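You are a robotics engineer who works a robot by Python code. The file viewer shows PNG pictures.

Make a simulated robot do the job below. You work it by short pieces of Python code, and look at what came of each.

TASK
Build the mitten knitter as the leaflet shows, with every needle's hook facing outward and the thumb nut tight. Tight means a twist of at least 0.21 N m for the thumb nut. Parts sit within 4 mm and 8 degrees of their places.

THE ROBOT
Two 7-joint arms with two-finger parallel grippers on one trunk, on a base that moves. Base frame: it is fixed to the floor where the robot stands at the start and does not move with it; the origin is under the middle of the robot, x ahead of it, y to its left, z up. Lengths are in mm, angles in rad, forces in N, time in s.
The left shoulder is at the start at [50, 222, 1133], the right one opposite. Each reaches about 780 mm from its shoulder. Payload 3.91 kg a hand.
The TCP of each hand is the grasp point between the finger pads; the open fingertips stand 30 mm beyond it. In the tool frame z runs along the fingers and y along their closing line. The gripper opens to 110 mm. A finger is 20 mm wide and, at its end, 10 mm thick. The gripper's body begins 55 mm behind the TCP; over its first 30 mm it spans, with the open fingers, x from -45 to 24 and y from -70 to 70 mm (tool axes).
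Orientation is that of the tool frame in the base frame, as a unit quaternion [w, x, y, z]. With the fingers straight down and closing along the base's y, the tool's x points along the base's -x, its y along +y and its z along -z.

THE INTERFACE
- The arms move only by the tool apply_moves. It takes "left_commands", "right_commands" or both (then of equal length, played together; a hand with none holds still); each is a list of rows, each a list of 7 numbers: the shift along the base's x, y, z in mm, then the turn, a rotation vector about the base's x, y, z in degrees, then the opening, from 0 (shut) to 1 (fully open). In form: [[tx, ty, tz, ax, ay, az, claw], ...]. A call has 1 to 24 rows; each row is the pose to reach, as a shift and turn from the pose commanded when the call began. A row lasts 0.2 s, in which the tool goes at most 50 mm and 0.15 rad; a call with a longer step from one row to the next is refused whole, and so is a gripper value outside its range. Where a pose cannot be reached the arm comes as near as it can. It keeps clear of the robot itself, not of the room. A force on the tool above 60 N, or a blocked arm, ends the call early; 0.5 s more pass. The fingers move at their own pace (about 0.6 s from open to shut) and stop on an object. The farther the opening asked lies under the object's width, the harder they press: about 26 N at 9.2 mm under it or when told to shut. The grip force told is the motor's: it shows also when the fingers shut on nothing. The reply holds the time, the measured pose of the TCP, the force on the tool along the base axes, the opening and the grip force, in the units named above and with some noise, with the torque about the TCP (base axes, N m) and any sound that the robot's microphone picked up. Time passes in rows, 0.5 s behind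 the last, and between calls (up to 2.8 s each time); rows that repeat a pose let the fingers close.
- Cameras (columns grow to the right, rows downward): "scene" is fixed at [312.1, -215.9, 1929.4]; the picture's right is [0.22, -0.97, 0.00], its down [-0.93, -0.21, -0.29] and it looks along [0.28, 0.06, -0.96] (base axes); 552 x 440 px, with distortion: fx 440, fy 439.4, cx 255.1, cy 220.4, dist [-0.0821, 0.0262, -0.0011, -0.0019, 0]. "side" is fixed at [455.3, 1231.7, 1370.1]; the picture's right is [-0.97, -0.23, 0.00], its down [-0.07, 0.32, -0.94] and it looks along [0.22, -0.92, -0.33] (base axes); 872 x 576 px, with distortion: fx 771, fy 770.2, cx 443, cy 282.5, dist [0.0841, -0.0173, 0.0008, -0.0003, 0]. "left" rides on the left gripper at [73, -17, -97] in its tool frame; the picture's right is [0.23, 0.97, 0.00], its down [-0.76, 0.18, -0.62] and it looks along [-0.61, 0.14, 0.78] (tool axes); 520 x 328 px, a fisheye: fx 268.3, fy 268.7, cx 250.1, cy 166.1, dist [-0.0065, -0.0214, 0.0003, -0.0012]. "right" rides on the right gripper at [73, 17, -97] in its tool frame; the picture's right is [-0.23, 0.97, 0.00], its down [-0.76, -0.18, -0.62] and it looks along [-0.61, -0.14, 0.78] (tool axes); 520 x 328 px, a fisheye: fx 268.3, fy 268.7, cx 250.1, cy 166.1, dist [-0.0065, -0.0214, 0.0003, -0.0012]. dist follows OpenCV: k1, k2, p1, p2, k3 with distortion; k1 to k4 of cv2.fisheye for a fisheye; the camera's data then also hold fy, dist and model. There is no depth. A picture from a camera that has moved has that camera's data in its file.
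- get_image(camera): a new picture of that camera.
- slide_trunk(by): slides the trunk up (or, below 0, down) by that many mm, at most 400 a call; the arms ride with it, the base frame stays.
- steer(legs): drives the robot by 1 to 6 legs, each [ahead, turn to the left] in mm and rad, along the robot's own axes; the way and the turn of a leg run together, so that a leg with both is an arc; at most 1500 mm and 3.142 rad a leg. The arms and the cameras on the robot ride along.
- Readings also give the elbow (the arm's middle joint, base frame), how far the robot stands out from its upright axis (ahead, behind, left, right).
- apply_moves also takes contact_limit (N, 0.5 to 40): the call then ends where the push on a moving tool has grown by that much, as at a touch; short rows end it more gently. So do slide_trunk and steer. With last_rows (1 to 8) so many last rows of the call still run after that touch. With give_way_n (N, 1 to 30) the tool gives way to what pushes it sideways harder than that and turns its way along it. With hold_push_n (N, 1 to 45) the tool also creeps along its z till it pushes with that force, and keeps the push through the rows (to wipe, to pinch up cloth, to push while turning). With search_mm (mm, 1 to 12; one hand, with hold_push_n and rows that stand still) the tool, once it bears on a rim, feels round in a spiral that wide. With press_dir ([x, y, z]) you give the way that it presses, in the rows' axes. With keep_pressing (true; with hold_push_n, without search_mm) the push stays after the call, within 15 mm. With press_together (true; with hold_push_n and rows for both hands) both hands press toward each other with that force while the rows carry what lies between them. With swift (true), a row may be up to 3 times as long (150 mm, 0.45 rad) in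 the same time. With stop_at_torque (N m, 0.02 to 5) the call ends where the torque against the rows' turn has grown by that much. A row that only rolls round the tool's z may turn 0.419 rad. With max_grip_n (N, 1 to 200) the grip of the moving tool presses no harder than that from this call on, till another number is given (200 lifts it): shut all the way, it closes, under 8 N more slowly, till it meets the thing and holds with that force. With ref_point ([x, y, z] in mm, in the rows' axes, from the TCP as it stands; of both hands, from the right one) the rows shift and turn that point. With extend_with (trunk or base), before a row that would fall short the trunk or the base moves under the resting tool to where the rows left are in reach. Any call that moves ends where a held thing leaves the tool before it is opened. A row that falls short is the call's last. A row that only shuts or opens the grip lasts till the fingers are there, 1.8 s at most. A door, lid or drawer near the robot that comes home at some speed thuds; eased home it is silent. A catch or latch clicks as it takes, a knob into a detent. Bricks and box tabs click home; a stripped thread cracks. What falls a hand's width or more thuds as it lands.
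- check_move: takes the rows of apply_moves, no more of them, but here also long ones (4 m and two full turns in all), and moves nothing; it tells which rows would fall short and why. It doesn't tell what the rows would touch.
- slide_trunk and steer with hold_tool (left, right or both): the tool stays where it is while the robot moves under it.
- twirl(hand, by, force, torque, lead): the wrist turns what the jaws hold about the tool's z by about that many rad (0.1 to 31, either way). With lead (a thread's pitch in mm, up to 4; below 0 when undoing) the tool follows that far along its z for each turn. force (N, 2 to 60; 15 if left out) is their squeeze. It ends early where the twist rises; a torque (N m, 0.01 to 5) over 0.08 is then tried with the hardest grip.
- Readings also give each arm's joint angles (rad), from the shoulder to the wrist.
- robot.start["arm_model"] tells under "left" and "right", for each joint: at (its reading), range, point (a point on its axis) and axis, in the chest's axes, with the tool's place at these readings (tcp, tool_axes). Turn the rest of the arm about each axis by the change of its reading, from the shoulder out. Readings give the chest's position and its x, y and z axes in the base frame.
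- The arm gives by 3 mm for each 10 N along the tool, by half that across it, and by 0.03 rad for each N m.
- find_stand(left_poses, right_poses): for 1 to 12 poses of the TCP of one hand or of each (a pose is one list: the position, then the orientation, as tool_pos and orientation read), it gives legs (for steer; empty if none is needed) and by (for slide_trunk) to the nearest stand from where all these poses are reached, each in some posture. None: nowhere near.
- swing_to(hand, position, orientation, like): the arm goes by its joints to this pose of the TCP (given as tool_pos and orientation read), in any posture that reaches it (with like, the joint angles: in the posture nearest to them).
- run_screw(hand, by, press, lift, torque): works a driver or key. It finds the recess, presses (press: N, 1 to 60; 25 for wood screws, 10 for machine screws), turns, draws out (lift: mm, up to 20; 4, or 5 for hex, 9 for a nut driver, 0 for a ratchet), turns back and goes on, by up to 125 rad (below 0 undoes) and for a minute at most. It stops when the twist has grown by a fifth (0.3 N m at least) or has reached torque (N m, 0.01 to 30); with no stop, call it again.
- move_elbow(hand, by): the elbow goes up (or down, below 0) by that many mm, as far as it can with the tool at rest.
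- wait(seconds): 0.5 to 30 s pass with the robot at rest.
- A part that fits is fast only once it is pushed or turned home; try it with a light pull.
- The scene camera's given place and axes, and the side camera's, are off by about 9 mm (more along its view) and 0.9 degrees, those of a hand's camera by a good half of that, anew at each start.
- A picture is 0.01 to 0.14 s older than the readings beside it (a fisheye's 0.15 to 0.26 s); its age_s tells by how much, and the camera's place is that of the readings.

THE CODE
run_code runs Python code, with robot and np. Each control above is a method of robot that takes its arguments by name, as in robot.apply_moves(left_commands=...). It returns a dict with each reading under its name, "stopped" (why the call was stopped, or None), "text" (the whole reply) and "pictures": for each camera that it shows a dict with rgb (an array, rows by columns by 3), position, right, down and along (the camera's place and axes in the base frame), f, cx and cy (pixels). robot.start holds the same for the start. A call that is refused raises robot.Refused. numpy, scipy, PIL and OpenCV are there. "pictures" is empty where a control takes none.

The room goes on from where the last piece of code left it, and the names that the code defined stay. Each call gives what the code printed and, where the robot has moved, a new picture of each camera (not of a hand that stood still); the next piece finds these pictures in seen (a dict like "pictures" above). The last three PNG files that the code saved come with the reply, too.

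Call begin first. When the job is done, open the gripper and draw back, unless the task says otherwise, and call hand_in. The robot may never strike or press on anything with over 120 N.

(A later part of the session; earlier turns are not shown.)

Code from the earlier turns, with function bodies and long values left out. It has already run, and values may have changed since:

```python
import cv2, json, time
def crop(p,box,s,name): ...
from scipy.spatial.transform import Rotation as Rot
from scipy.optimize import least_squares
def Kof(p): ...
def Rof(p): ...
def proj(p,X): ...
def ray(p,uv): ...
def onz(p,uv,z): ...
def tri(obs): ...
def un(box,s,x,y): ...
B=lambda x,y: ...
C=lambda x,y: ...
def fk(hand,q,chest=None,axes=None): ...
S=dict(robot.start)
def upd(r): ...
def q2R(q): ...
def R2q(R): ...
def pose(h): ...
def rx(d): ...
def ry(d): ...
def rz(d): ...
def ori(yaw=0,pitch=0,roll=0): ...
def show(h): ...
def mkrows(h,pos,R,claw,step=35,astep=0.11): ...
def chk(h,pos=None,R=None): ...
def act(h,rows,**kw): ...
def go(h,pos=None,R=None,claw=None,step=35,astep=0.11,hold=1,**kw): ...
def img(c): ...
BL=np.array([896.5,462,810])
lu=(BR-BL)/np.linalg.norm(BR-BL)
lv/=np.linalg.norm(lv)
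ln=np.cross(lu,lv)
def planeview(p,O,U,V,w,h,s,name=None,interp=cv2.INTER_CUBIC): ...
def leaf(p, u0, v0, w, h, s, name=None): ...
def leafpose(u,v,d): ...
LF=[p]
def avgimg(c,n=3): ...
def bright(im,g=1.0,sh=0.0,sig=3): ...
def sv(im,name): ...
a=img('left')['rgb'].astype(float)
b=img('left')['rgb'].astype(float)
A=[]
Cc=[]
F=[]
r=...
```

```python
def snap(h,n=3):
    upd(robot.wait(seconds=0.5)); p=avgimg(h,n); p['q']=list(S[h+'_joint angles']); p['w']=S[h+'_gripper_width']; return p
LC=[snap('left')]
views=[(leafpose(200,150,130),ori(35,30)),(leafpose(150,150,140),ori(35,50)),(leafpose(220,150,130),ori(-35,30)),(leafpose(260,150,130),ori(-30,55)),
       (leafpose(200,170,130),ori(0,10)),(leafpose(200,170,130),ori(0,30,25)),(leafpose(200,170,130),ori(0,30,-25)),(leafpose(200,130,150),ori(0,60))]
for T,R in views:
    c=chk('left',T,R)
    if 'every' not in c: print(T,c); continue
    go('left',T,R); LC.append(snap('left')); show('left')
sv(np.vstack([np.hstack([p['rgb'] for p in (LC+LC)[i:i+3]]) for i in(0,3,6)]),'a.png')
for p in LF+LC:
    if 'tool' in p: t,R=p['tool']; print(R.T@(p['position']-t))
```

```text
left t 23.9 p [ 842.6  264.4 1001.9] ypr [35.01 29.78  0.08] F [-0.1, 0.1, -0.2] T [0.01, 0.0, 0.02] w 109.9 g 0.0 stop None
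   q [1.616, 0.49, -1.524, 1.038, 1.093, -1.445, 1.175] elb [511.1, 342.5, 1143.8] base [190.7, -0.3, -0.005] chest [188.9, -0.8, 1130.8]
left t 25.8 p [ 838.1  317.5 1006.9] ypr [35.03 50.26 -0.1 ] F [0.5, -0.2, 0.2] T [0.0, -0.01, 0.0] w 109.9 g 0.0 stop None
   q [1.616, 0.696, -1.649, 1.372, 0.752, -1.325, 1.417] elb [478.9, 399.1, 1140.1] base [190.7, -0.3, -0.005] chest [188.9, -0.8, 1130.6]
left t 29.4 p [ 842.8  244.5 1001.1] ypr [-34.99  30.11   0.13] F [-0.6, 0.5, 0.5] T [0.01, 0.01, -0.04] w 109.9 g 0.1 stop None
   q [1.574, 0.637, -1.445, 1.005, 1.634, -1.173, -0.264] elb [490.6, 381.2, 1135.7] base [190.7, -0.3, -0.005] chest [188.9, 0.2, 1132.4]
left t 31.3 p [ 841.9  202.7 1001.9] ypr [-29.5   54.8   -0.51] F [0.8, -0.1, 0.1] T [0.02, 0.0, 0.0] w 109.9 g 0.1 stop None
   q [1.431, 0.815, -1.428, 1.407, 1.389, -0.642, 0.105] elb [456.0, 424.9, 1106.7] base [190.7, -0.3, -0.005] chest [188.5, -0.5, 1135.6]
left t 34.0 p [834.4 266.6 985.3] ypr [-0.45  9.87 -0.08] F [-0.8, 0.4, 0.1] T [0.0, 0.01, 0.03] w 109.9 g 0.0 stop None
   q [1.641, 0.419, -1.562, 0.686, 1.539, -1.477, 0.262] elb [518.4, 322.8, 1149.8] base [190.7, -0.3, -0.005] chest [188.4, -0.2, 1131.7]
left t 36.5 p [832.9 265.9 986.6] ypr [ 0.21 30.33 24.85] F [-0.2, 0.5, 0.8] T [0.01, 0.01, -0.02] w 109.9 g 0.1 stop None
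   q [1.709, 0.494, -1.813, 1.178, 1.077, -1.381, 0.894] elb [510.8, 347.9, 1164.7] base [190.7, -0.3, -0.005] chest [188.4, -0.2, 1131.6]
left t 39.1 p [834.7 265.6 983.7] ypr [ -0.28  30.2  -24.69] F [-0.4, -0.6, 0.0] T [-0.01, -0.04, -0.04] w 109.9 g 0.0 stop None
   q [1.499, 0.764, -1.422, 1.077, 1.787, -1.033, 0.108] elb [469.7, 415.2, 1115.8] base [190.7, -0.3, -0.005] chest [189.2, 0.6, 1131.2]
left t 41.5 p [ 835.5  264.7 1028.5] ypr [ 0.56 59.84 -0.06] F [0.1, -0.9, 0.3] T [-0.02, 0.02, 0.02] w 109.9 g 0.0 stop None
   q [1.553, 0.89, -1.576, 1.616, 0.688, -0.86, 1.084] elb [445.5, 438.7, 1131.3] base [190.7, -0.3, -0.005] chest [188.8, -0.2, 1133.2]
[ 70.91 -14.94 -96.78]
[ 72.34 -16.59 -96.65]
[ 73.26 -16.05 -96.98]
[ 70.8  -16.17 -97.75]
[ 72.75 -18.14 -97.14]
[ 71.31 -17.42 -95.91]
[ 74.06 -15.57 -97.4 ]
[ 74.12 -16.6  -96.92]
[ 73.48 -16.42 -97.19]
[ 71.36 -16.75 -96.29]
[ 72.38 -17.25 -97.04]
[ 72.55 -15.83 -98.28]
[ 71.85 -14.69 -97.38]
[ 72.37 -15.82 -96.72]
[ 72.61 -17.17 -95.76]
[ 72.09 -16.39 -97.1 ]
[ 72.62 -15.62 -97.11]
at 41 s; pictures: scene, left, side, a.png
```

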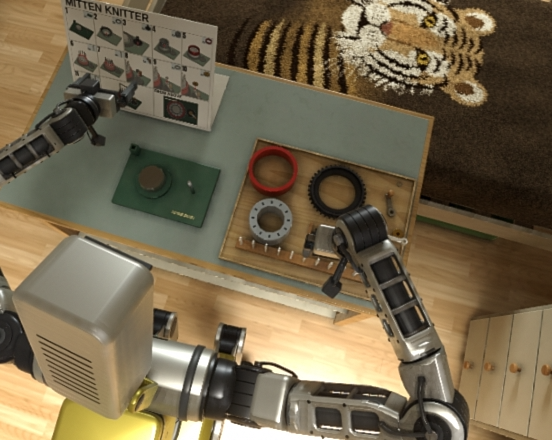

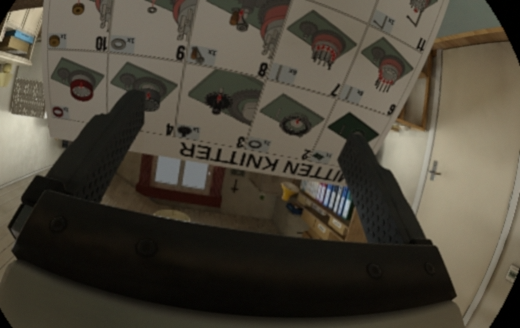

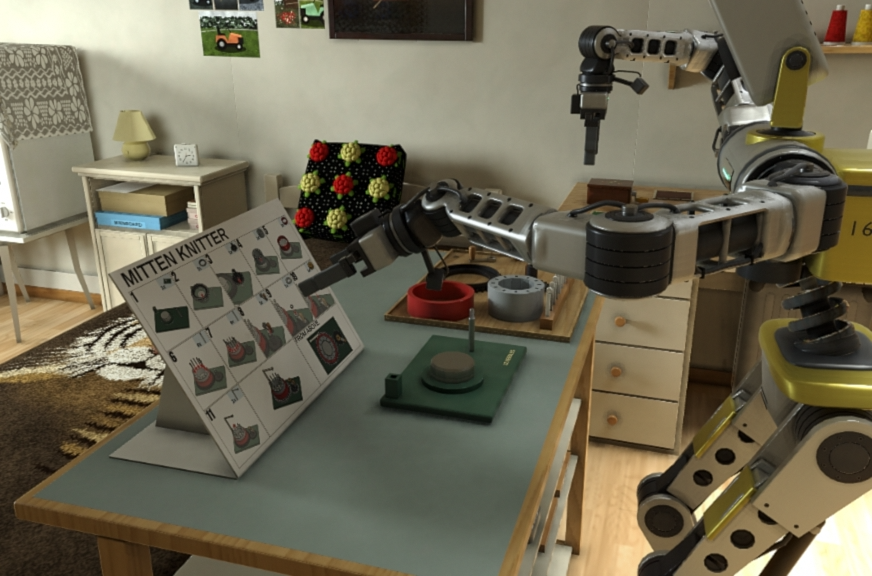

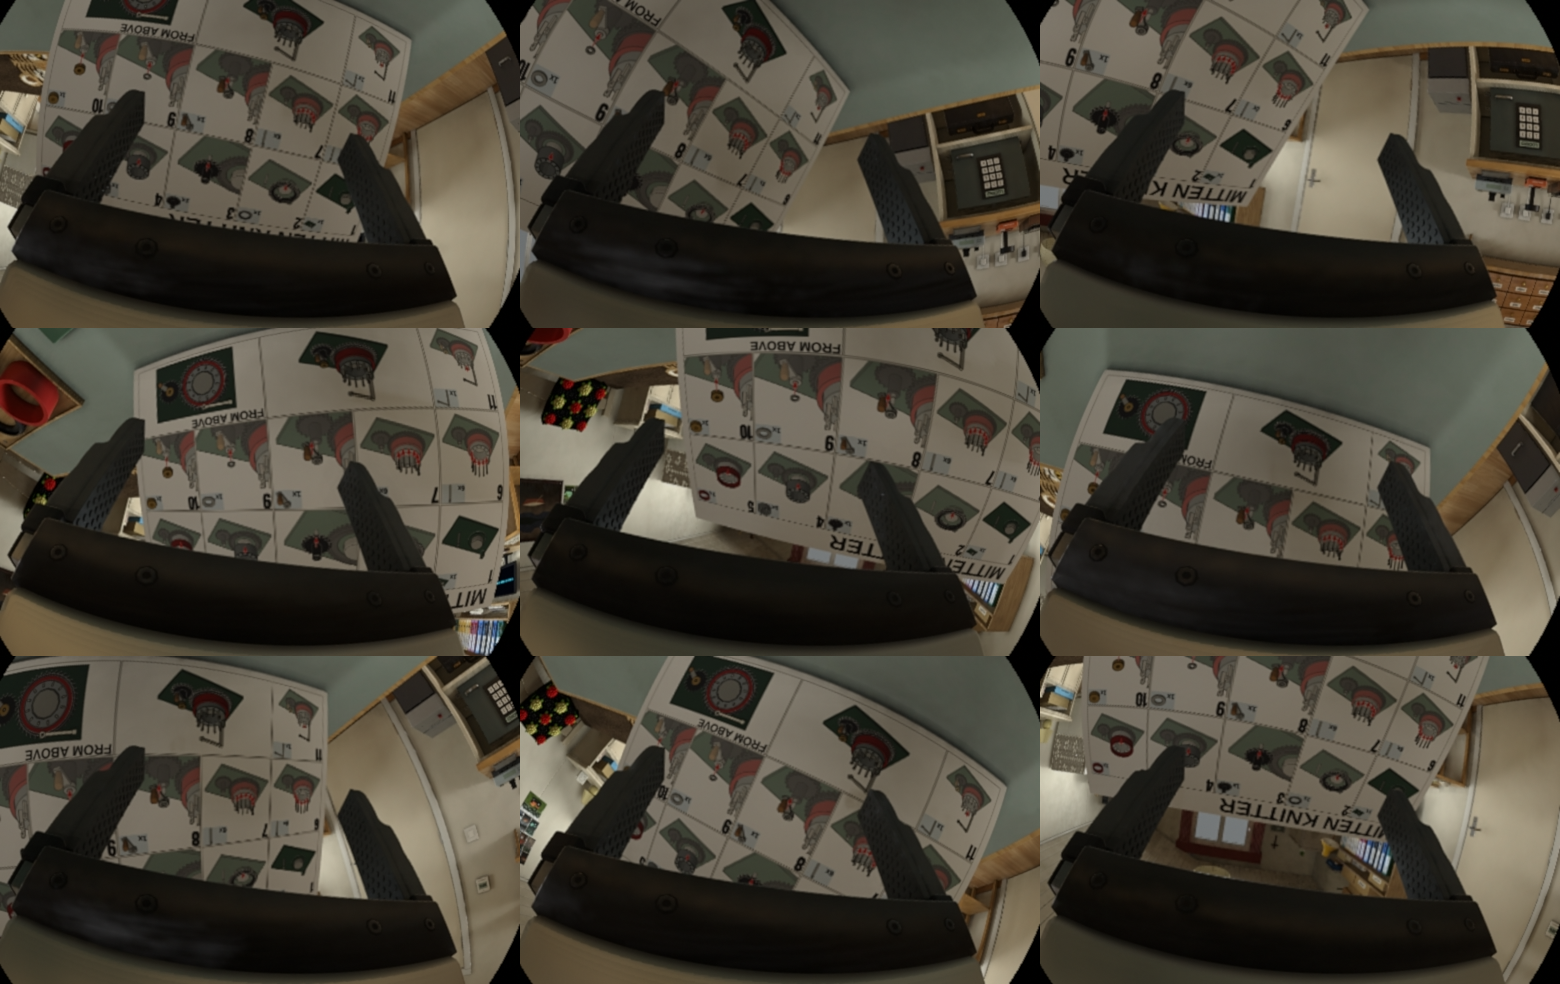

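```python
def mkmask(h):
    m=np.full((328,520),255,np.uint8)
    if h=='left':
        polys=[[(0,215),(20,178),(45,168),(88,112),(104,108),(126,86),(149,86),(149,128),(106,200),(230,222),(358,236),(333,165),(345,128),(368,132),(386,165),(400,174),(428,236),(445,240),(470,328),(0,328)]]
    else:
        polys=[[(45,265),(62,222),(80,218),(104,168),(118,160),(134,126),(155,125),(168,152),(138,220),(260,200),(385,178),(341,122),(342,84),(365,82),(385,106),(402,110),(432,165),(455,168),(475,215),(520,300),(520,328),(30,328)]]
    for pl in polys: cv2.fillPoly(m,[np.array(pl,np.int32)],0)
    yy,xx=np.mgrid[:328,:520]; m[np.hypot(xx-250,yy-166)>255]=0
    m[:2]=0;m[:,:2]=0;m[:,-2:]=0
    return m
MASK={h:mkmask(h) for h in('left','right')}
def setpose(p,pos,Rc):
    q=dict(p); q['position']=np.array(pos); q['right'],q['down'],q['along']=Rc; return q
def rectg(p,h,O,U,V,w,hh,s):
    im=planeview(p,O,U,V,w,hh,s); q=dict(p); q['rgb']=MASK[h]
    m=planeview(q,O,U,V,w,hh,s,interp=cv2.INTER_NEAREST)
    return cv2.cvtColor(im,cv2.COLOR_RGB2GRAY),m
def match_planar(views,h,O,U,V,w,hh,s=2,half=18,srch=24,nfeat=60,minncc=0.85):
    # returns list of tracks: [(view,uv),...]
    RS=[rectg(p,h,O,U,V,w,hh,s) for p in views]
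    G=[cv2.GaussianBlur(g.astype(np.float32),(0,0),1.2) for g,m in RS]
    M=[cv2.erode(m,np.ones((2*half+3,2*half+3),np.uint8),borderValue=0) for g,m in RS]
    tracks=[]
    for i,p in enumerate(views):
        c=cv2.goodFeaturesToTrack(G[i],nfeat,0.05,22,mask=M[i],blockSize=15)
        if c is None: continue
        for x,y in c.reshape(-1,2).astype(int):
            T=G[i][y-half:y+half+1,x-half:x+half+1]
            W=lambda x,y:np.array(O)+(x+.5)/s*np.array(U)+(y+.5)/s*np.array(V)
            tr=[(i,proj(p,W(x,y))[0])]
            for j,pj in enumerate(views):
                if j==i or not M[j][y,x]: continue
                x0,y0=max(0,x-half-srch),max(0,y-half-srch)
                Sx=G[j][y0:y+half+srch+1,x0:x+half+srch+1]
                r=cv2.matchTemplate(Sx,T,cv2.TM_CCOEFF_NORMED); _,mx,_,(a,b)=cv2.minMaxLoc(r)
                if mx<minncc or a in(0,r.shape[1]-1) or b in(0,r.shape[0]-1): continue
                if not M[j][y0+b+half,x0+a+half]: continue
                n=r[b-1:b+2,a-1:a+2]; g=np.array([n[1,2]-n[1,0],n[2,1]-n[0,1]])/2
                Hs=np.array([[n[1,2]-2*n[1,1]+n[1,0],(n[2,2]-n[2,0]-n[0,2]+n[0,0])/4],[0,n[2,1]-2*n[1,1]+n[0,1]]]); Hs[1,0]=Hs[0,1]
                if np.linalg.eigvalsh(Hs).max()>-0.003: continue
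                d=-np.linalg.solve(Hs,g)
                if abs(d).max()>1.2: continue
                tr.append((j,proj(pj,W(x0+a+half+d[0],y0+b+half+d[1]))[0]))
            if len(tr)>=3: tracks.append(tr)
    return tracks
LV=LF[1:]+LC
t0=time.time()
O=BL+lv*297
trk=match_planar(LV,'left',O,lu,-lv,418,297,nfeat=25)
print(len(trk),sum(map(len,trk)),time.time()-t0)
def tri_all(views,tracks):
    vi=np.array([v for t in tracks for v,uv in t]); ti=np.array([k for k,t in enumerate(tracks) for _ in t]); uv=np.array([uv for t in tracks for v,uv in t])
    cr=np.zeros((len(vi),3))
    for i,p in enumerate(views):
        if (vi==i).any(): cr[vi==i]=ray(p,uv[vi==i])@Rof(p).T
    return vi,ti,cr
def resid(Ps,Rs,vi,ti,cr,retX=False):
    r=np.einsum('ni,nij->nj',cr,Rs[vi]); o=Ps[vi]
    Mx=np.eye(3)[None]-r[:,:,None]*r[:,None,:]
    n=ti.max()+1; A=np.zeros((n,3,3)); b=np.zeros((n,3))
    np.add.at(A,ti,Mx); np.add.at(b,ti,np.einsum('nij,nj->ni',Mx,o))
    X=np.linalg.solve(A,b[...,None])[...,0]
    if retX: return X
    d=X[ti]-o; d/=np.linalg.norm(d,axis=1)[:,None]
    return (np.cross(d,r)*268).ravel()
NOM={}
def camposes(views,x,mode,h):
    dR=Rot.from_rotvec(x[3:6]/57.3).as_matrix(); Ps=[];Rs=[]
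    for p in views:
        if mode=='cam':
            R=Rof(p); Ps.append(p['position']+x[:3]@R); Rs.append(dR@R)
        else:
            t,Rt=p['tool']; c,Rc=NOM[h]; R=Rc@Rt.T; Ps.append(t+Rt@c+x[:3]@R); Rs.append(dR@R)
    return np.array(Ps),np.array(Rs)
def nomof(views):
    c=np.mean([p['tool'][1].T@(p['position']-p['tool'][0]) for p in views],0)
    Rc=Rot.from_matrix([Rof(p)@p['tool'][1] for p in views]).mean().as_matrix(); return c,Rc
NOM['left']=nomof(LV)
vi,ti,cr=tri_all(LV,trk)
for mode in('cam','tool'):
    f=lambda x:resid(*camposes(LV,x,mode,'left'),vi,ti,cr)
    s=least_squares(f,np.zeros(6),loss='soft_l1',f_scale=0.3)
    e=np.linalg.norm(s.fun.reshape(-1,3),axis=1)
    print(mode,s.x,'med',np.median(e),'was',np.median(np.linalg.norm(f(np.zeros(6)).reshape(-1,3),axis=1)),[round(float(np.median(e[vi==i])),2) for i in range(len(LV))])
```

```text
401 3252 9.714322566986084
cam [ 2.58  0.86  6.65  0.3  -0.16 -0.33] med 0.6058465486751695 was 2.0388453018568953 [0.44, 1.01, 0.66, 2.89, 1.83, 0.66, 0.7, 1.11, 0.94, 0.36, 0.33, 0.4, 0.76, 0.45, 0.55, 0.57, 0.44]
tool [ 0.47  0.4   5.94  0.21 -0.23 -0.42] med 0.7777753050593427 was 1.8481589257688835 [1.13, 0.95, 0.76, 1.38, 0.92, 1.66, 1.35, 0.96, 0.54, 0.93, 0.42, 0.32, 1.37, 0.71, 0.91, 0.31, 0.51]
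at 41 s; pictures: none, as the robot has not moved
```

```python
def freefit(views,vi,ti,cr,h,mode='cam',sp=1.0,sr=0.3,x0=None):
    n=len(views)
    def PR(x):
        Ps,Rs=camposes(views,x[:6],mode,h); d=x[6:].reshape(n,6)
        return Ps+d[:,:3],Rs@Rot.from_rotvec(d[:,3:]/57.3).as_matrix().transpose(0,2,1)
    def f(x):
        d=x[6:].reshape(n,6)
        e=resid(*PR(x),vi,ti,cr).reshape(-1,3); m=np.linalg.norm(e,axis=1,keepdims=True)
        e=e/np.sqrt(1+(m/0.4)**2*0.5)**0.5/0.2
        return np.r_[e.ravel(),d[:,:3].ravel()/sp,d[:,3:].ravel()/sr,x[:3]/6,x[3:6]/0.7]
    s=least_squares(f,np.zeros(6+6*n) if x0 is None else x0)
    return s.x,PR(s.x)
t0=time.time()
x,(Ps,Rs)=freefit(LV,vi,ti,cr,'left')
e=np.linalg.norm(resid(Ps,Rs,vi,ti,cr).reshape(-1,3),axis=1); print(time.time()-t0,x[:6],np.median(e))
LV2=[setpose(p,a,b) for p,a,b in zip(LV,Ps,Rs)]
X=resid(Ps,Rs,vi,ti,cr,True); c=np.median(X,0); n_=np.linalg.svd(X-c,full_matrices=False)[2][2]; n_*=np.sign(n_@ln); print(n_,np.std((X-c)@n_),(c-BL)@ln)
ln2=n_; lu2=lu-n_*(lu@n_); lu2/=np.linalg.norm(lu2); lv2=np.cross(ln2,lu2); O2=O-n_*np.median((O-X)@n_)
trk=match_planar(LV2,'left',O2,lu2,-lv2,418,297,nfeat=25,srch=6)
vi,ti,cr=tri_all(LV,trk)
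for mode in('cam','tool'):
    x,(Ps,Rs)=freefit(LV,vi,ti,cr,'left',mode)
    e=np.linalg.norm(resid(Ps,Rs,vi,ti,cr).reshape(-1,3),axis=1); print(mode,x[:6],np.median(e)); print(x[6:].reshape(-1,6))
```

```text
6.331628799438477 [ 1.74  0.87  6.23  0.1  -0.06 -0.2 ] 0.05648949979954458
[-0.86  0.06  0.5 ] 0.18003352293909758 -6.599449599832943
cam [ 1.76  0.89  6.19  0.11 -0.06 -0.2 ] 0.05084712000881086
[[-0.21  1.08  0.86 -0.03  0.08 -0.13]
 [ 0.06 -0.52 -0.3  -0.05  0.17  0.03]
 [-0.04  0.7   0.13 -0.05  0.04 -0.17]
 [-0.31 -1.36 -1.31 -0.07  0.18 -0.08]
 [ 0.77  0.91  0.47  0.06 -0.08  0.07]
 [ 0.16  0.57 -0.75  0.01 -0.15 -0.16]
 [ 0.16 -1.76  0.52  0.05 -0.02 -0.02]
 [-0.18  0.95  0.52  0.01 -0.13 -0.17]
 [ 0.78  0.73  0.48 -0.01 -0.01  0.1 ]
 [ 0.09  0.19 -0.33  0.01  0.09  0.15]
 [-0.26  0.03 -0.46  0.05  0.07  0.1 ]
 [ 0.82 -0.99  0.11  0.13  0.06  0.03]
 [-0.89  0.02 -0.16  0.02 -0.16  0.08]
 [-0.89 -0.19  0.7   0.01 -0.    0.11]
 [ 0.4  -0.2   0.07  0.04 -0.12  0.02]
 [-0.72  0.18 -0.07 -0.07  0.01 -0.04]
 [ 0.24 -0.34 -0.5  -0.04 -0.07  0.08]]
tool [ 0.9   1.09  5.   -0.02 -0.02 -0.16] 0.050759652651424056
[[ 0.62  1.97  1.78  0.03  0.21 -0.18]
 [ 0.18 -0.83 -0.66 -0.09  0.04  0.01]
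 [-0.68  1.24 -0.76 -0.17 -0.08 -0.15]
 [ 0.44 -0.97  0.11 -0.01  0.21 -0.02]
 [ 0.47 -1.    0.34 -0.04 -0.07  0.16]
 [ 1.58 -0.96 -0.56 -0.05 -0.17  0.01]
 [-0.99 -1.45 -0.08  0.04 -0.   -0.1 ]
 [-0.88  0.61 -0.62 -0.03 -0.03 -0.19]
 [-0.31  0.7   0.19 -0.   -0.01  0.05]
 [ 0.49  0.72 -0.39  0.19  0.13  0.13]
 [-0.53 -0.38 -0.19  0.05  0.11  0.14]
 [ 0.74 -0.66  1.04  0.07  0.14 -0.05]
 [ 0.18  0.73  0.77 -0.02 -0.13  0.05]
 [-1.14  0.33  0.25 -0.02  0.   -0.02]
 [ 0.42 -0.2  -0.91  0.08  0.09  0.12]
 [-0.55 -0.21 -0.15  0.02 -0.06  0.04]
 [-0.04  0.35 -0.16 -0.05 -0.21 -0.  ]]
at 41 s; pictures: none, as the robot has not moved
```

```python
CAL={}
def calib(views,vi,ti,cr,h):
    out={}
    for mode in('cam','tool'):
        x,_=freefit(views,vi,ti,cr,h,mode,sp=0.7,sr=0.12); out[mode]=x[:6]; print(mode,x[:6],x[6:].reshape(-1,6).std(0))
    CAL[h]=out
calib(LV,vi,ti,cr,'left')
def fix(p,h):
    a,Ra=camposes([p],CAL[h]['cam'],'cam',h); b,Rb=camposes([p],CAL[h]['tool'],'tool',h)
    q=setpose(p,(a[0]+b[0])/2,Rot.from_matrix([Ra[0],Rb[0]]).mean(weights=[2,1]).as_matrix()); q['h']=h; q['raw']=(p['position'],Rof(p)); return q
def top(p,c,w,hh,z,s,name=None,g=1.4,sh=0.6,grid=10):
    # top view: picture up = +x, right = -y
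    im=planeview(p,[c[0]+hh/2,c[1]+w/2,z],[0,-1,0],[-1,0,0],w,hh,s)
    im=bright(im,g,sh,s*0.8)
    if grid:
        for y in range(int(np.ceil((c[1]-w/2)/grid))*grid,int(c[1]+w/2)+1,grid):
            u=int((c[1]+w/2-y)*s); cv2.line(im,(u,0),(u,8),(255,255,0),1)
            if y%(2*grid)==0: cv2.putText(im,str(y),(u-14,20),0,0.4,(255,255,0),1)
        for x in range(int(np.ceil((c[0]-hh/2)/grid))*grid,int(c[0]+hh/2)+1,grid):
            v=int((c[0]+hh/2-x)*s); cv2.line(im,(0,v),(8,v),(255,255,0),1)
            if x%(2*grid)==0: cv2.putText(im,str(x),(10,v+4),0,0.4,(255,255,0),1)
    if name: sv(im,name)
    return im
BV=[]
for T,R in [((720,150,1000),ori(0,0)),((690,120,990),ori(0,-15)),((690,170,980),ori(-50,0)),((690,60,990),ori(40,0)),((640,100,980),ori(0,15))]:
    c=chk('left',T,R)
    if 'every' not in c: print(T,c); continue
    go('left',T,R); BV.append(fix(snap('left'),'left')); show('left')
sv(bright(np.vstack([np.hstack([p['rgb'] for p in (BV+BV)[i:i+3]]) for i in(0,3)]),1.3),'a.png')
top(BV[1],(685,110),300,220,822,4,'b.png');
```

```text
cam [ 1.78  0.89  6.27  0.1  -0.07 -0.21] [0.51 0.78 0.55 0.05 0.09 0.1 ]
tool [ 0.89  1.06  5.09  0.02 -0.02 -0.16] [0.7  0.89 0.63 0.07 0.1  0.1 ]
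left t 44.3 p [ 720.1  150.2 1000.2] ypr [-0.34 -0.11 -0.34] F [0.1, -0.4, -0.1] T [0.0, -0.02, 0.04] w 109.9 g 0.0 stop None
   q [1.681, 0.497, -1.559, 1.304, 1.655, -1.656, 0.808] elb [508.9, 343.2, 1161.9] base [190.7, -0.3, -0.005] chest [188.3, 0.4, 1133.4]
left t 45.8 p [690.3 119.8 991.4] ypr [  0.35 -14.59   0.05] F [-0.2, 0.7, 0.3] T [-0.02, 0.01, -0.01] w 109.9 g 0.0 stop None
   q [1.639, 0.374, -1.545, 1.168, 1.796, -1.819, 0.833] elb [522.5, 311.1, 1154.2] base [190.7, -0.3, -0.005] chest [188.2, 0.4, 1133.4]
left t 48.5 p [691.6 171.9 978.1] ypr [-49.95  -0.66   0.07] F [-0.1, 0.0, 0.2] T [-0.02, -0.02, 0.02] w 109.9 g 0.2 stop None
   q [1.606, 0.62, -1.518, 1.499, 1.593, -1.656, 0.009] elb [494.0, 377.3, 1145.3] base [190.7, -0.3, -0.005] chest [188.5, 1.0, 1135.4]
left t 52.4 p [687.7  58.7 989.6] ypr [39.98  0.55  0.17] F [-0.2, -0.1, -0.9] T [0.02, -0.01, 0.03] w 109.9 g 0.0 stop None
   q [1.67, 0.319, -1.559, 1.367, 1.644, -1.635, 1.747] elb [524.2, 297.0, 1162.0] base [190.7, -0.3, -0.005] chest [190.0, -0.2, 1131.9]
left t 54.7 p [641.4  99.9 982. ] ypr [-0.12 14.93  0.02] F [-0.1, -0.2, 0.9] T [-0.01, -0.04, -0.06] w 109.9 g 0.1 stop None
   q [1.684, 0.595, -1.599, 1.895, 1.421, -1.504, 1.306] elb [494.5, 373.9, 1162.2] base [190.7, -0.3, -0.005] chest [190.0, -0.9, 1134.1]
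at 55 s; pictures: scene, left, side, a.png, b.png
```

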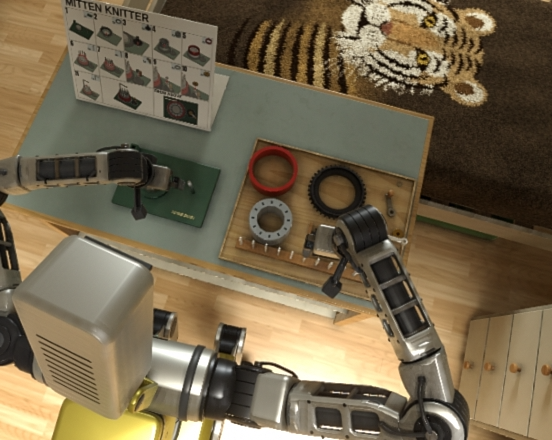

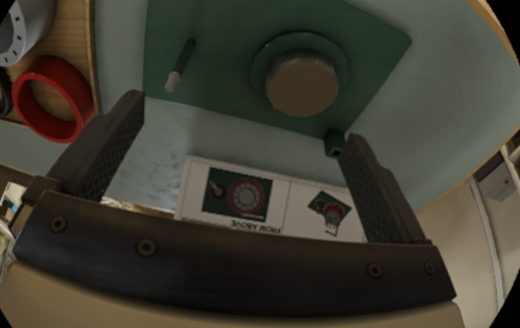

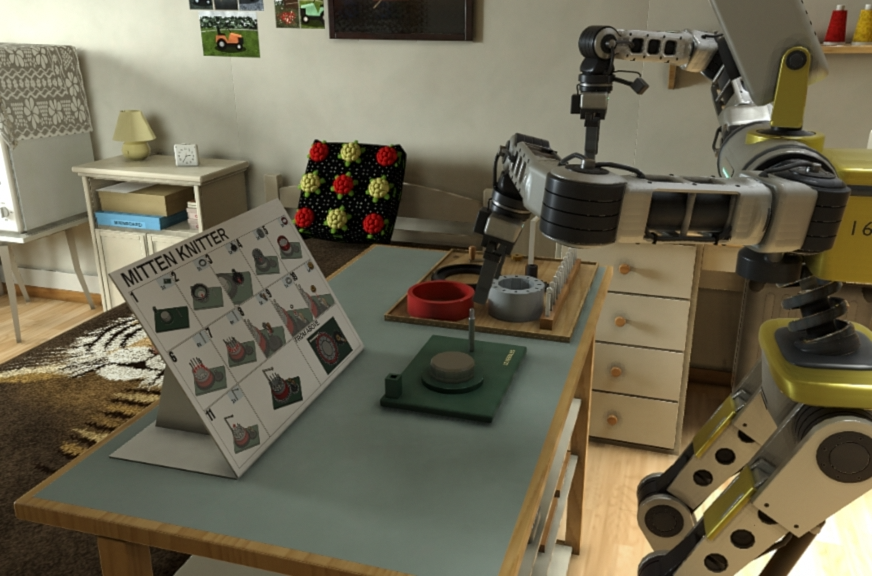

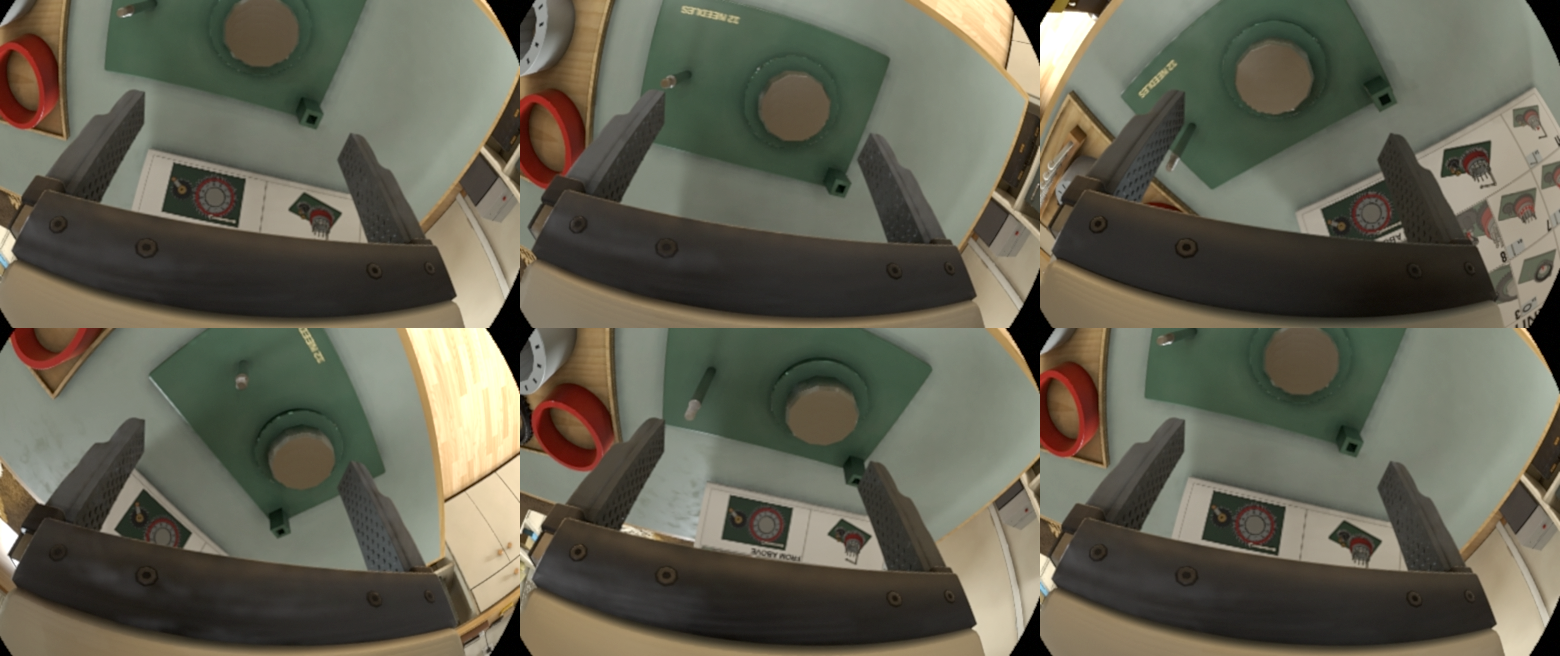

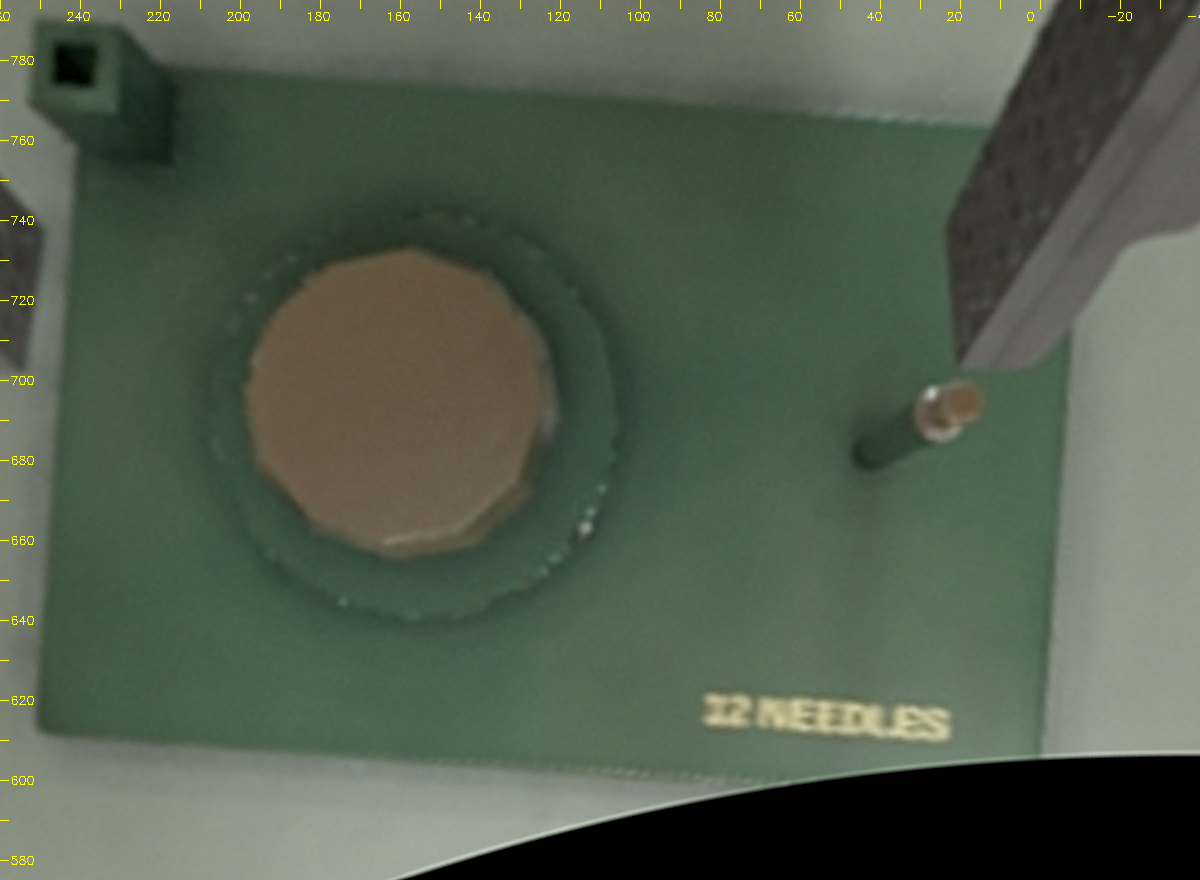

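```python
sv(np.hstack([top(p,(690,155),110,110,846,3.5) for p in BV[1:5]]),'a.png')
sv(np.vstack([np.hstack([top(p,(682,42),40,40,896,7) for p in BV]),np.hstack([top(p,(766,227),40,40,850,7,g=2.2) for p in BV])]),'b.png')
def side_view(p,c,w,hh,s,az=None,g=1.4,sh=0.6,grid=10):
    # vertical plane through c, facing the camera
    c=np.array(c,float); d=c-p['position']; d[2]=0; d/=np.linalg.norm(d)
    if az is not None: d=np.array([np.cos(np.radians(az)),np.sin(np.radians(az)),0])
    U=np.array([d[1],-d[0],0]); im=bright(planeview(p,c-U*w/2+[0,0,hh/2],U,[0,0,-1],w,hh,s),g,sh,s*.8)
    if grid:
        for z in range(int(np.ceil((c[2]-hh/2)/grid))*grid,int(c[2]+hh/2)+1,grid):
            v=int((c[2]+hh/2-z)*s); cv2.line(im,(0,v),(8,v),(255,255,0),1); cv2.putText(im,str(z),(10,v+4),0,0.4,(255,255,0),1)
        cv2.line(im,(int(w*s/2),0),(int(w*s/2),10),(255,255,0),1)
    return im
sv(np.hstack([side_view(p,(682,42,860),40,100,7) for p in BV]),'c.png')
```

```text
at 55 s; pictures: a.png, b.png, c.png
```

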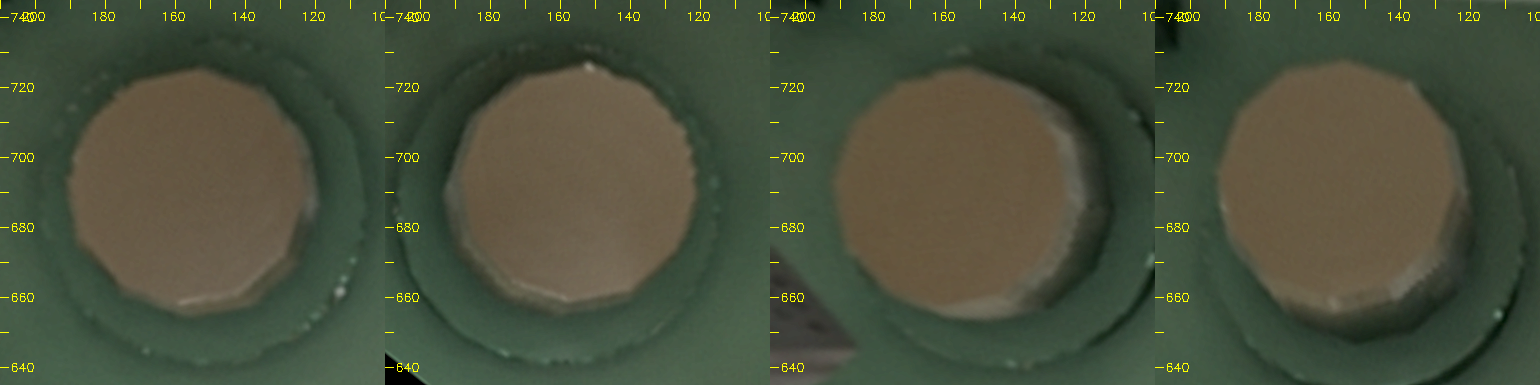

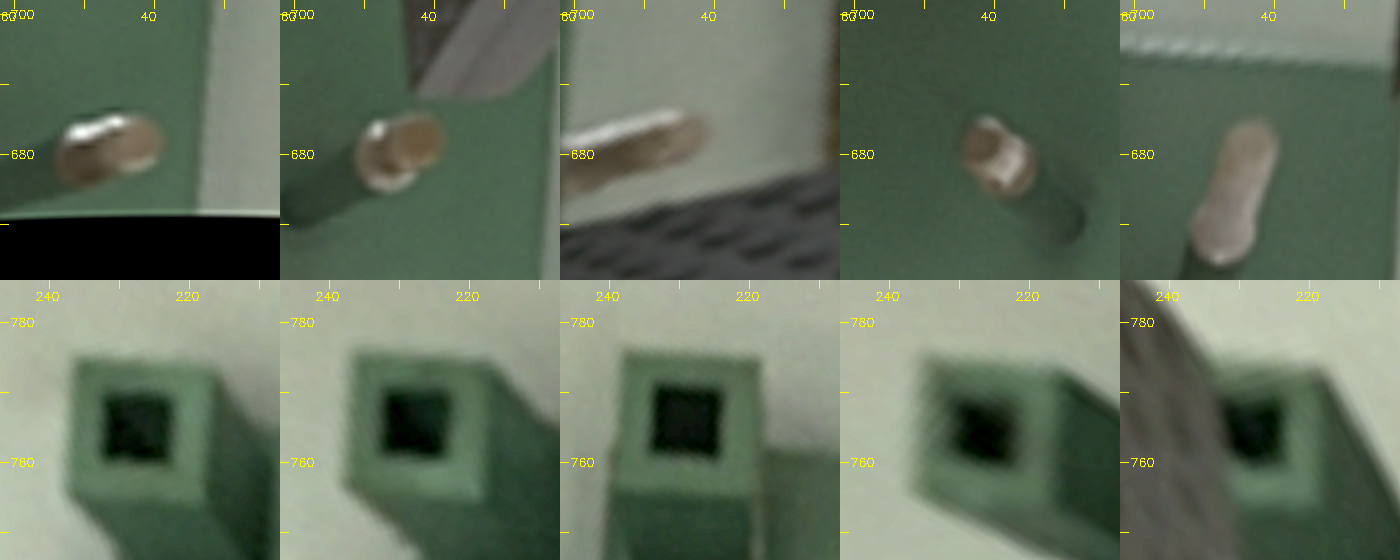

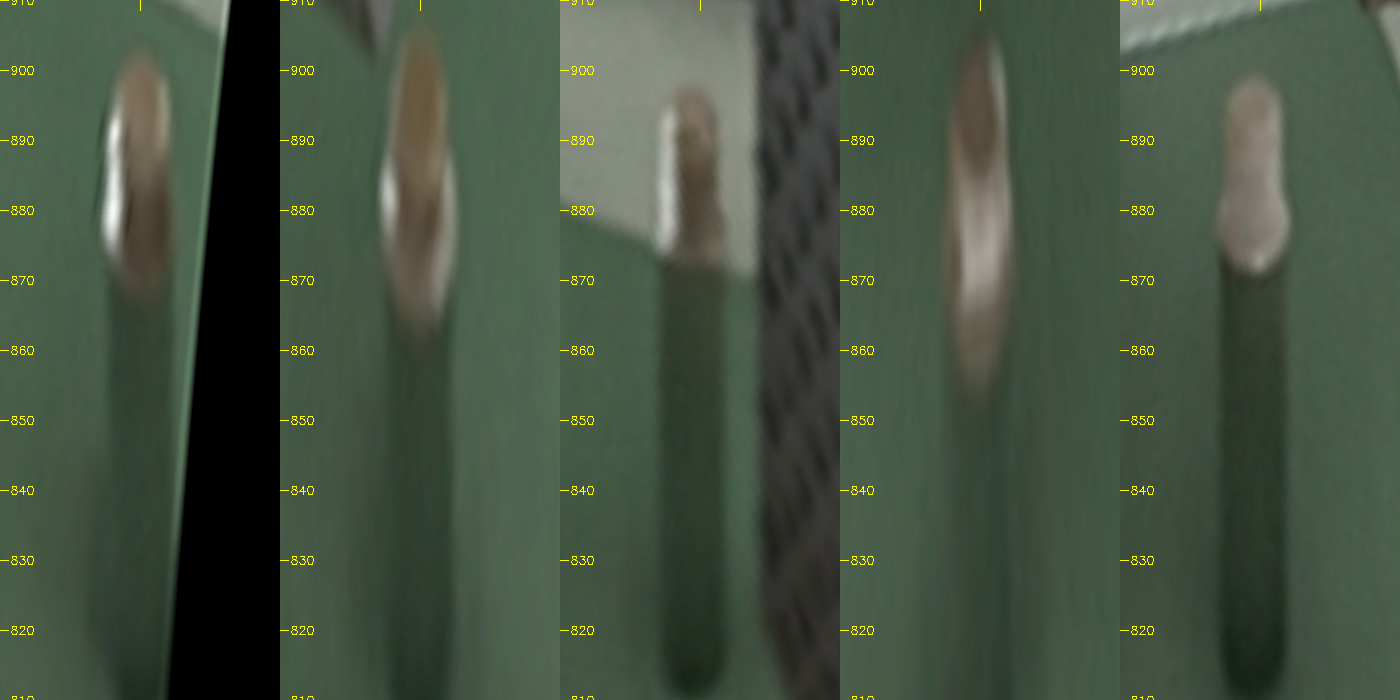

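```python
go('left',(600,330,1060),ori(0,0)); show('left')
TV=[]
for T,R in [((600,-300,1030),ori(0,0)),((600,-180,1010),ori(0,0)),((600,-420,1030),ori(0,0)),((700,-420,1030),ori(0,0)),((700,-300,1020),ori(0,0)),((700,-180,1000),ori(0,0)),
            ((660,-200,1010),ori(-45,0)),((620,-330,1030),ori(-40,10)),((640,-400,1030),ori(45,0)),((640,-280,1020),ori(60,0)),((620,-280,1020),ori(0,-20)),((540,-280,1000),ori(0,25)),
            ((640,-300,1030),ori(0,0,25)),((640,-300,1030),ori(0,0,-25)),((640,-330,1030),ori(90,0))]:
    c=chk('right',T,R)
    if 'every' not in c: print(T,c); continue
    go('right',T,R); TV.append(snap('right')); show('right')
sv(bright(np.vstack([np.hstack([p['rgb'][:240] for p in (TV+TV)[i:i+3]]) for i in(0,3,6,9,12)]),1.2),'a.png')
```

```text
left t 56.8 p [ 599.9  329.6 1061. ] ypr [-0.   -0.11 -0.11] F [0.5, 0.2, -0.1] T [0.03, -0.01, 0.02] w 109.9 g 0.1 stop None
   q [1.861, 1.162, -1.532, 1.801, 1.759, -1.838, 0.668] elb [371.1, 488.2, 1172.3] base [190.7, -0.3, -0.005] chest [189.2, -0.8, 1130.6]
right t 58.7 p [ 597.6 -299.7 1030.4] ypr [-0.11 -0.    0.  ] F [-0.4, 0.0, 0.7] T [-0.03, -0.01, 0.02] w 110.1 g 0.1 stop None
   q [-0.56, 2.267, 0.545, 1.88, -1.047, 1.29, -2.532] elb [358.1, -446.1, 1294.7] base [190.7, -0.3, -0.005] chest [189.2, -0.6, 1130.6]
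right t 60.5 p [ 601.8 -180.  1007.2] ypr [-0.11 -0.11 -0.  ] F [0.0, -0.2, 0.5] T [-0.01, -0.01, -0.03] w 110.1 g 0.1 stop None
   q [-0.84, 2.48, 0.859, 1.915, -1.087, 1.222, -2.182] elb [429.9, -393.8, 1290.9] base [190.7, -0.3, -0.005] chest [189.9, 0.3, 1135.3]
right t 63.0 p [ 598.  -420.9 1030.2] ypr [ 0.46 -0.    0.  ] F [0.0, 0.2, -0.3] T [0.01, 0.03, 0.04] w 110.1 g 0.0 stop None
   q [-0.627, 1.937, 0.672, 1.684, -1.278, 1.552, -2.817] elb [320.0, -497.0, 1221.0] base [190.7, -0.3, -0.005] chest [189.5, 0.2, 1133.6]
right t 65.2 p [ 700.  -419.3 1032.2] ypr [-0.11  0.   -0.11] F [-0.8, 0.1, -0.1] T [0.02, 0.01, -0.01] w 110.1 g 0.0 stop None
   q [-0.934, 2.292, 0.744, 1.175, -1.073, 1.456, -3.016] elb [412.3, -437.4, 1245.1] base [190.7, -0.3, -0.005] chest [189.5, 0.2, 1133.6]
right t 67.1 p [ 701.  -300.6 1020. ] ypr [-0.11  0.   -0.11] F [-0.2, -0.1, 0.5] T [0.02, -0.01, 0.02] w 110.1 g 0.1 stop None
   q [-0.942, 2.431, 0.796, 1.395, -1.045, 1.36, -2.698] elb [435.9, -407.3, 1257.6] base [190.7, -0.3, -0.005] chest [189.5, 0.2, 1133.2]
(700, -180, 1000) right hand would fall short: row 4 (row 4: joint 1, 2 at its end (1 is at the shoulder); short by 6.0 mm and 0.0 rad; another posture of the arm reaches the last pose; with extend_with the robot looks for a place from which the rows are in reach)
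right t 69.7 p [ 659.8 -199.8 1010.4] ypr [-45.03   0.11   0.04] F [0.2, 0.0, -0.2] T [-0.04, -0.01, -0.02] w 110.1 g 0.1 stop None
   q [-0.899, 2.552, 0.822, 1.651, -1.025, 1.246, -1.602] elb [446.0, -376.1, 1281.4] base [190.7, -0.3, -0.005] chest [189.6, -0.1, 1133.1]
right t 71.6 p [ 619.3 -327.8 1029.2] ypr [-39.93   9.88   0.05] F [-0.2, 0.5, -0.4] T [0.02, -0.03, 0.0] w 110.1 g 0.0 stop None
   q [-0.62, 2.173, 0.637, 1.892, -1.304, 1.319, -1.773] elb [352.9, -461.9, 1270.0] base [190.7, -0.3, -0.005] chest [189.6, -0.1, 1133.4]
(640, -400, 1030) right hand would fall short: row 11, 12, 13, 14 (row 11: joint 1, 7 at its end (1 is at the shoulder); short by 7.0 mm and 0.122 rad; another posture of the arm reaches the last pose; with extend_with the robot looks for a place from which the rows are in reach)
(640, -280, 1020) right hand would fall short: row 13, 14, 15, 16 (row 13: joint 1, 7 at its end (1 is at the shoulder); short by 3.0 mm and 0.122 rad; another posture of the arm reaches the last pose; with extend_with the robot looks for a place from which the rows are in reach)
right t 74.1 p [ 620.6 -281.9 1021.3] ypr [ -0.32 -19.92   0.18] F [0.6, 0.2, 0.5] T [0.02, 0.0, 0.01] w 110.1 g 0.0 stop None
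   q [-0.935, 2.412, 0.806, 1.506, -0.899, 1.625, -2.621] elb [432.0, -408.2, 1260.3] base [190.7, -0.3, -0.005] chest [189.6, -0.1, 1133.4]
right t 76.6 p [ 539.5 -279.6  998.8] ypr [ 0.12 24.82 -0.03] F [-0.2, 0.6, 0.0] T [0.01, 0.02, 0.0] w 110.1 g 0.1 stop None
   q [-0.529, 1.773, 0.644, 2.47, -1.763, 1.278, -2.068] elb [287.0, -511.2, 1185.9] base [190.7, -0.3, -0.005] chest [189.9, -0.7, 1135.1]
right t 79.0 p [ 639.4 -301.7 1030.4] ypr [ 0.06  0.25 24.82] F [-0.4, -0.1, 0.5] T [-0.02, 0.08, 0.0] w 110.1 g 0.0 stop None
   q [-0.84, 2.093, 0.792, 1.604, -0.82, 1.293, -2.831] elb [366.0, -472.7, 1231.8] base [190.7, -0.3, -0.005] chest [189.9, -0.7, 1135.1]
right t 81.6 p [ 641.1 -299.2 1030.8] ypr [  0.14   0.09 -25.07] F [0.4, -0.6, 0.2] T [-0.01, 0.0, 0.05] w 110.1 g 0.0 stop None
   q [-0.817, 2.491, 0.747, 1.745, -1.337, 1.527, -2.334] elb [424.7, -389.9, 1291.1] base [190.7, -0.3, -0.005] chest [189.9, -0.7, 1135.0]
(640, -330, 1030) right hand would fall short: row 7, 8, 9, 10, 11, 12, 13, 14, 15 (row 7: joint 7 at its end (1 is at the shoulder); short by 2.0 mm and 0.087 rad; another posture of the arm reaches the last pose; with extend_with the robot looks for a place from which the rows are in reach)
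at 82 s; pictures: scene, right, left, side, a.png
```

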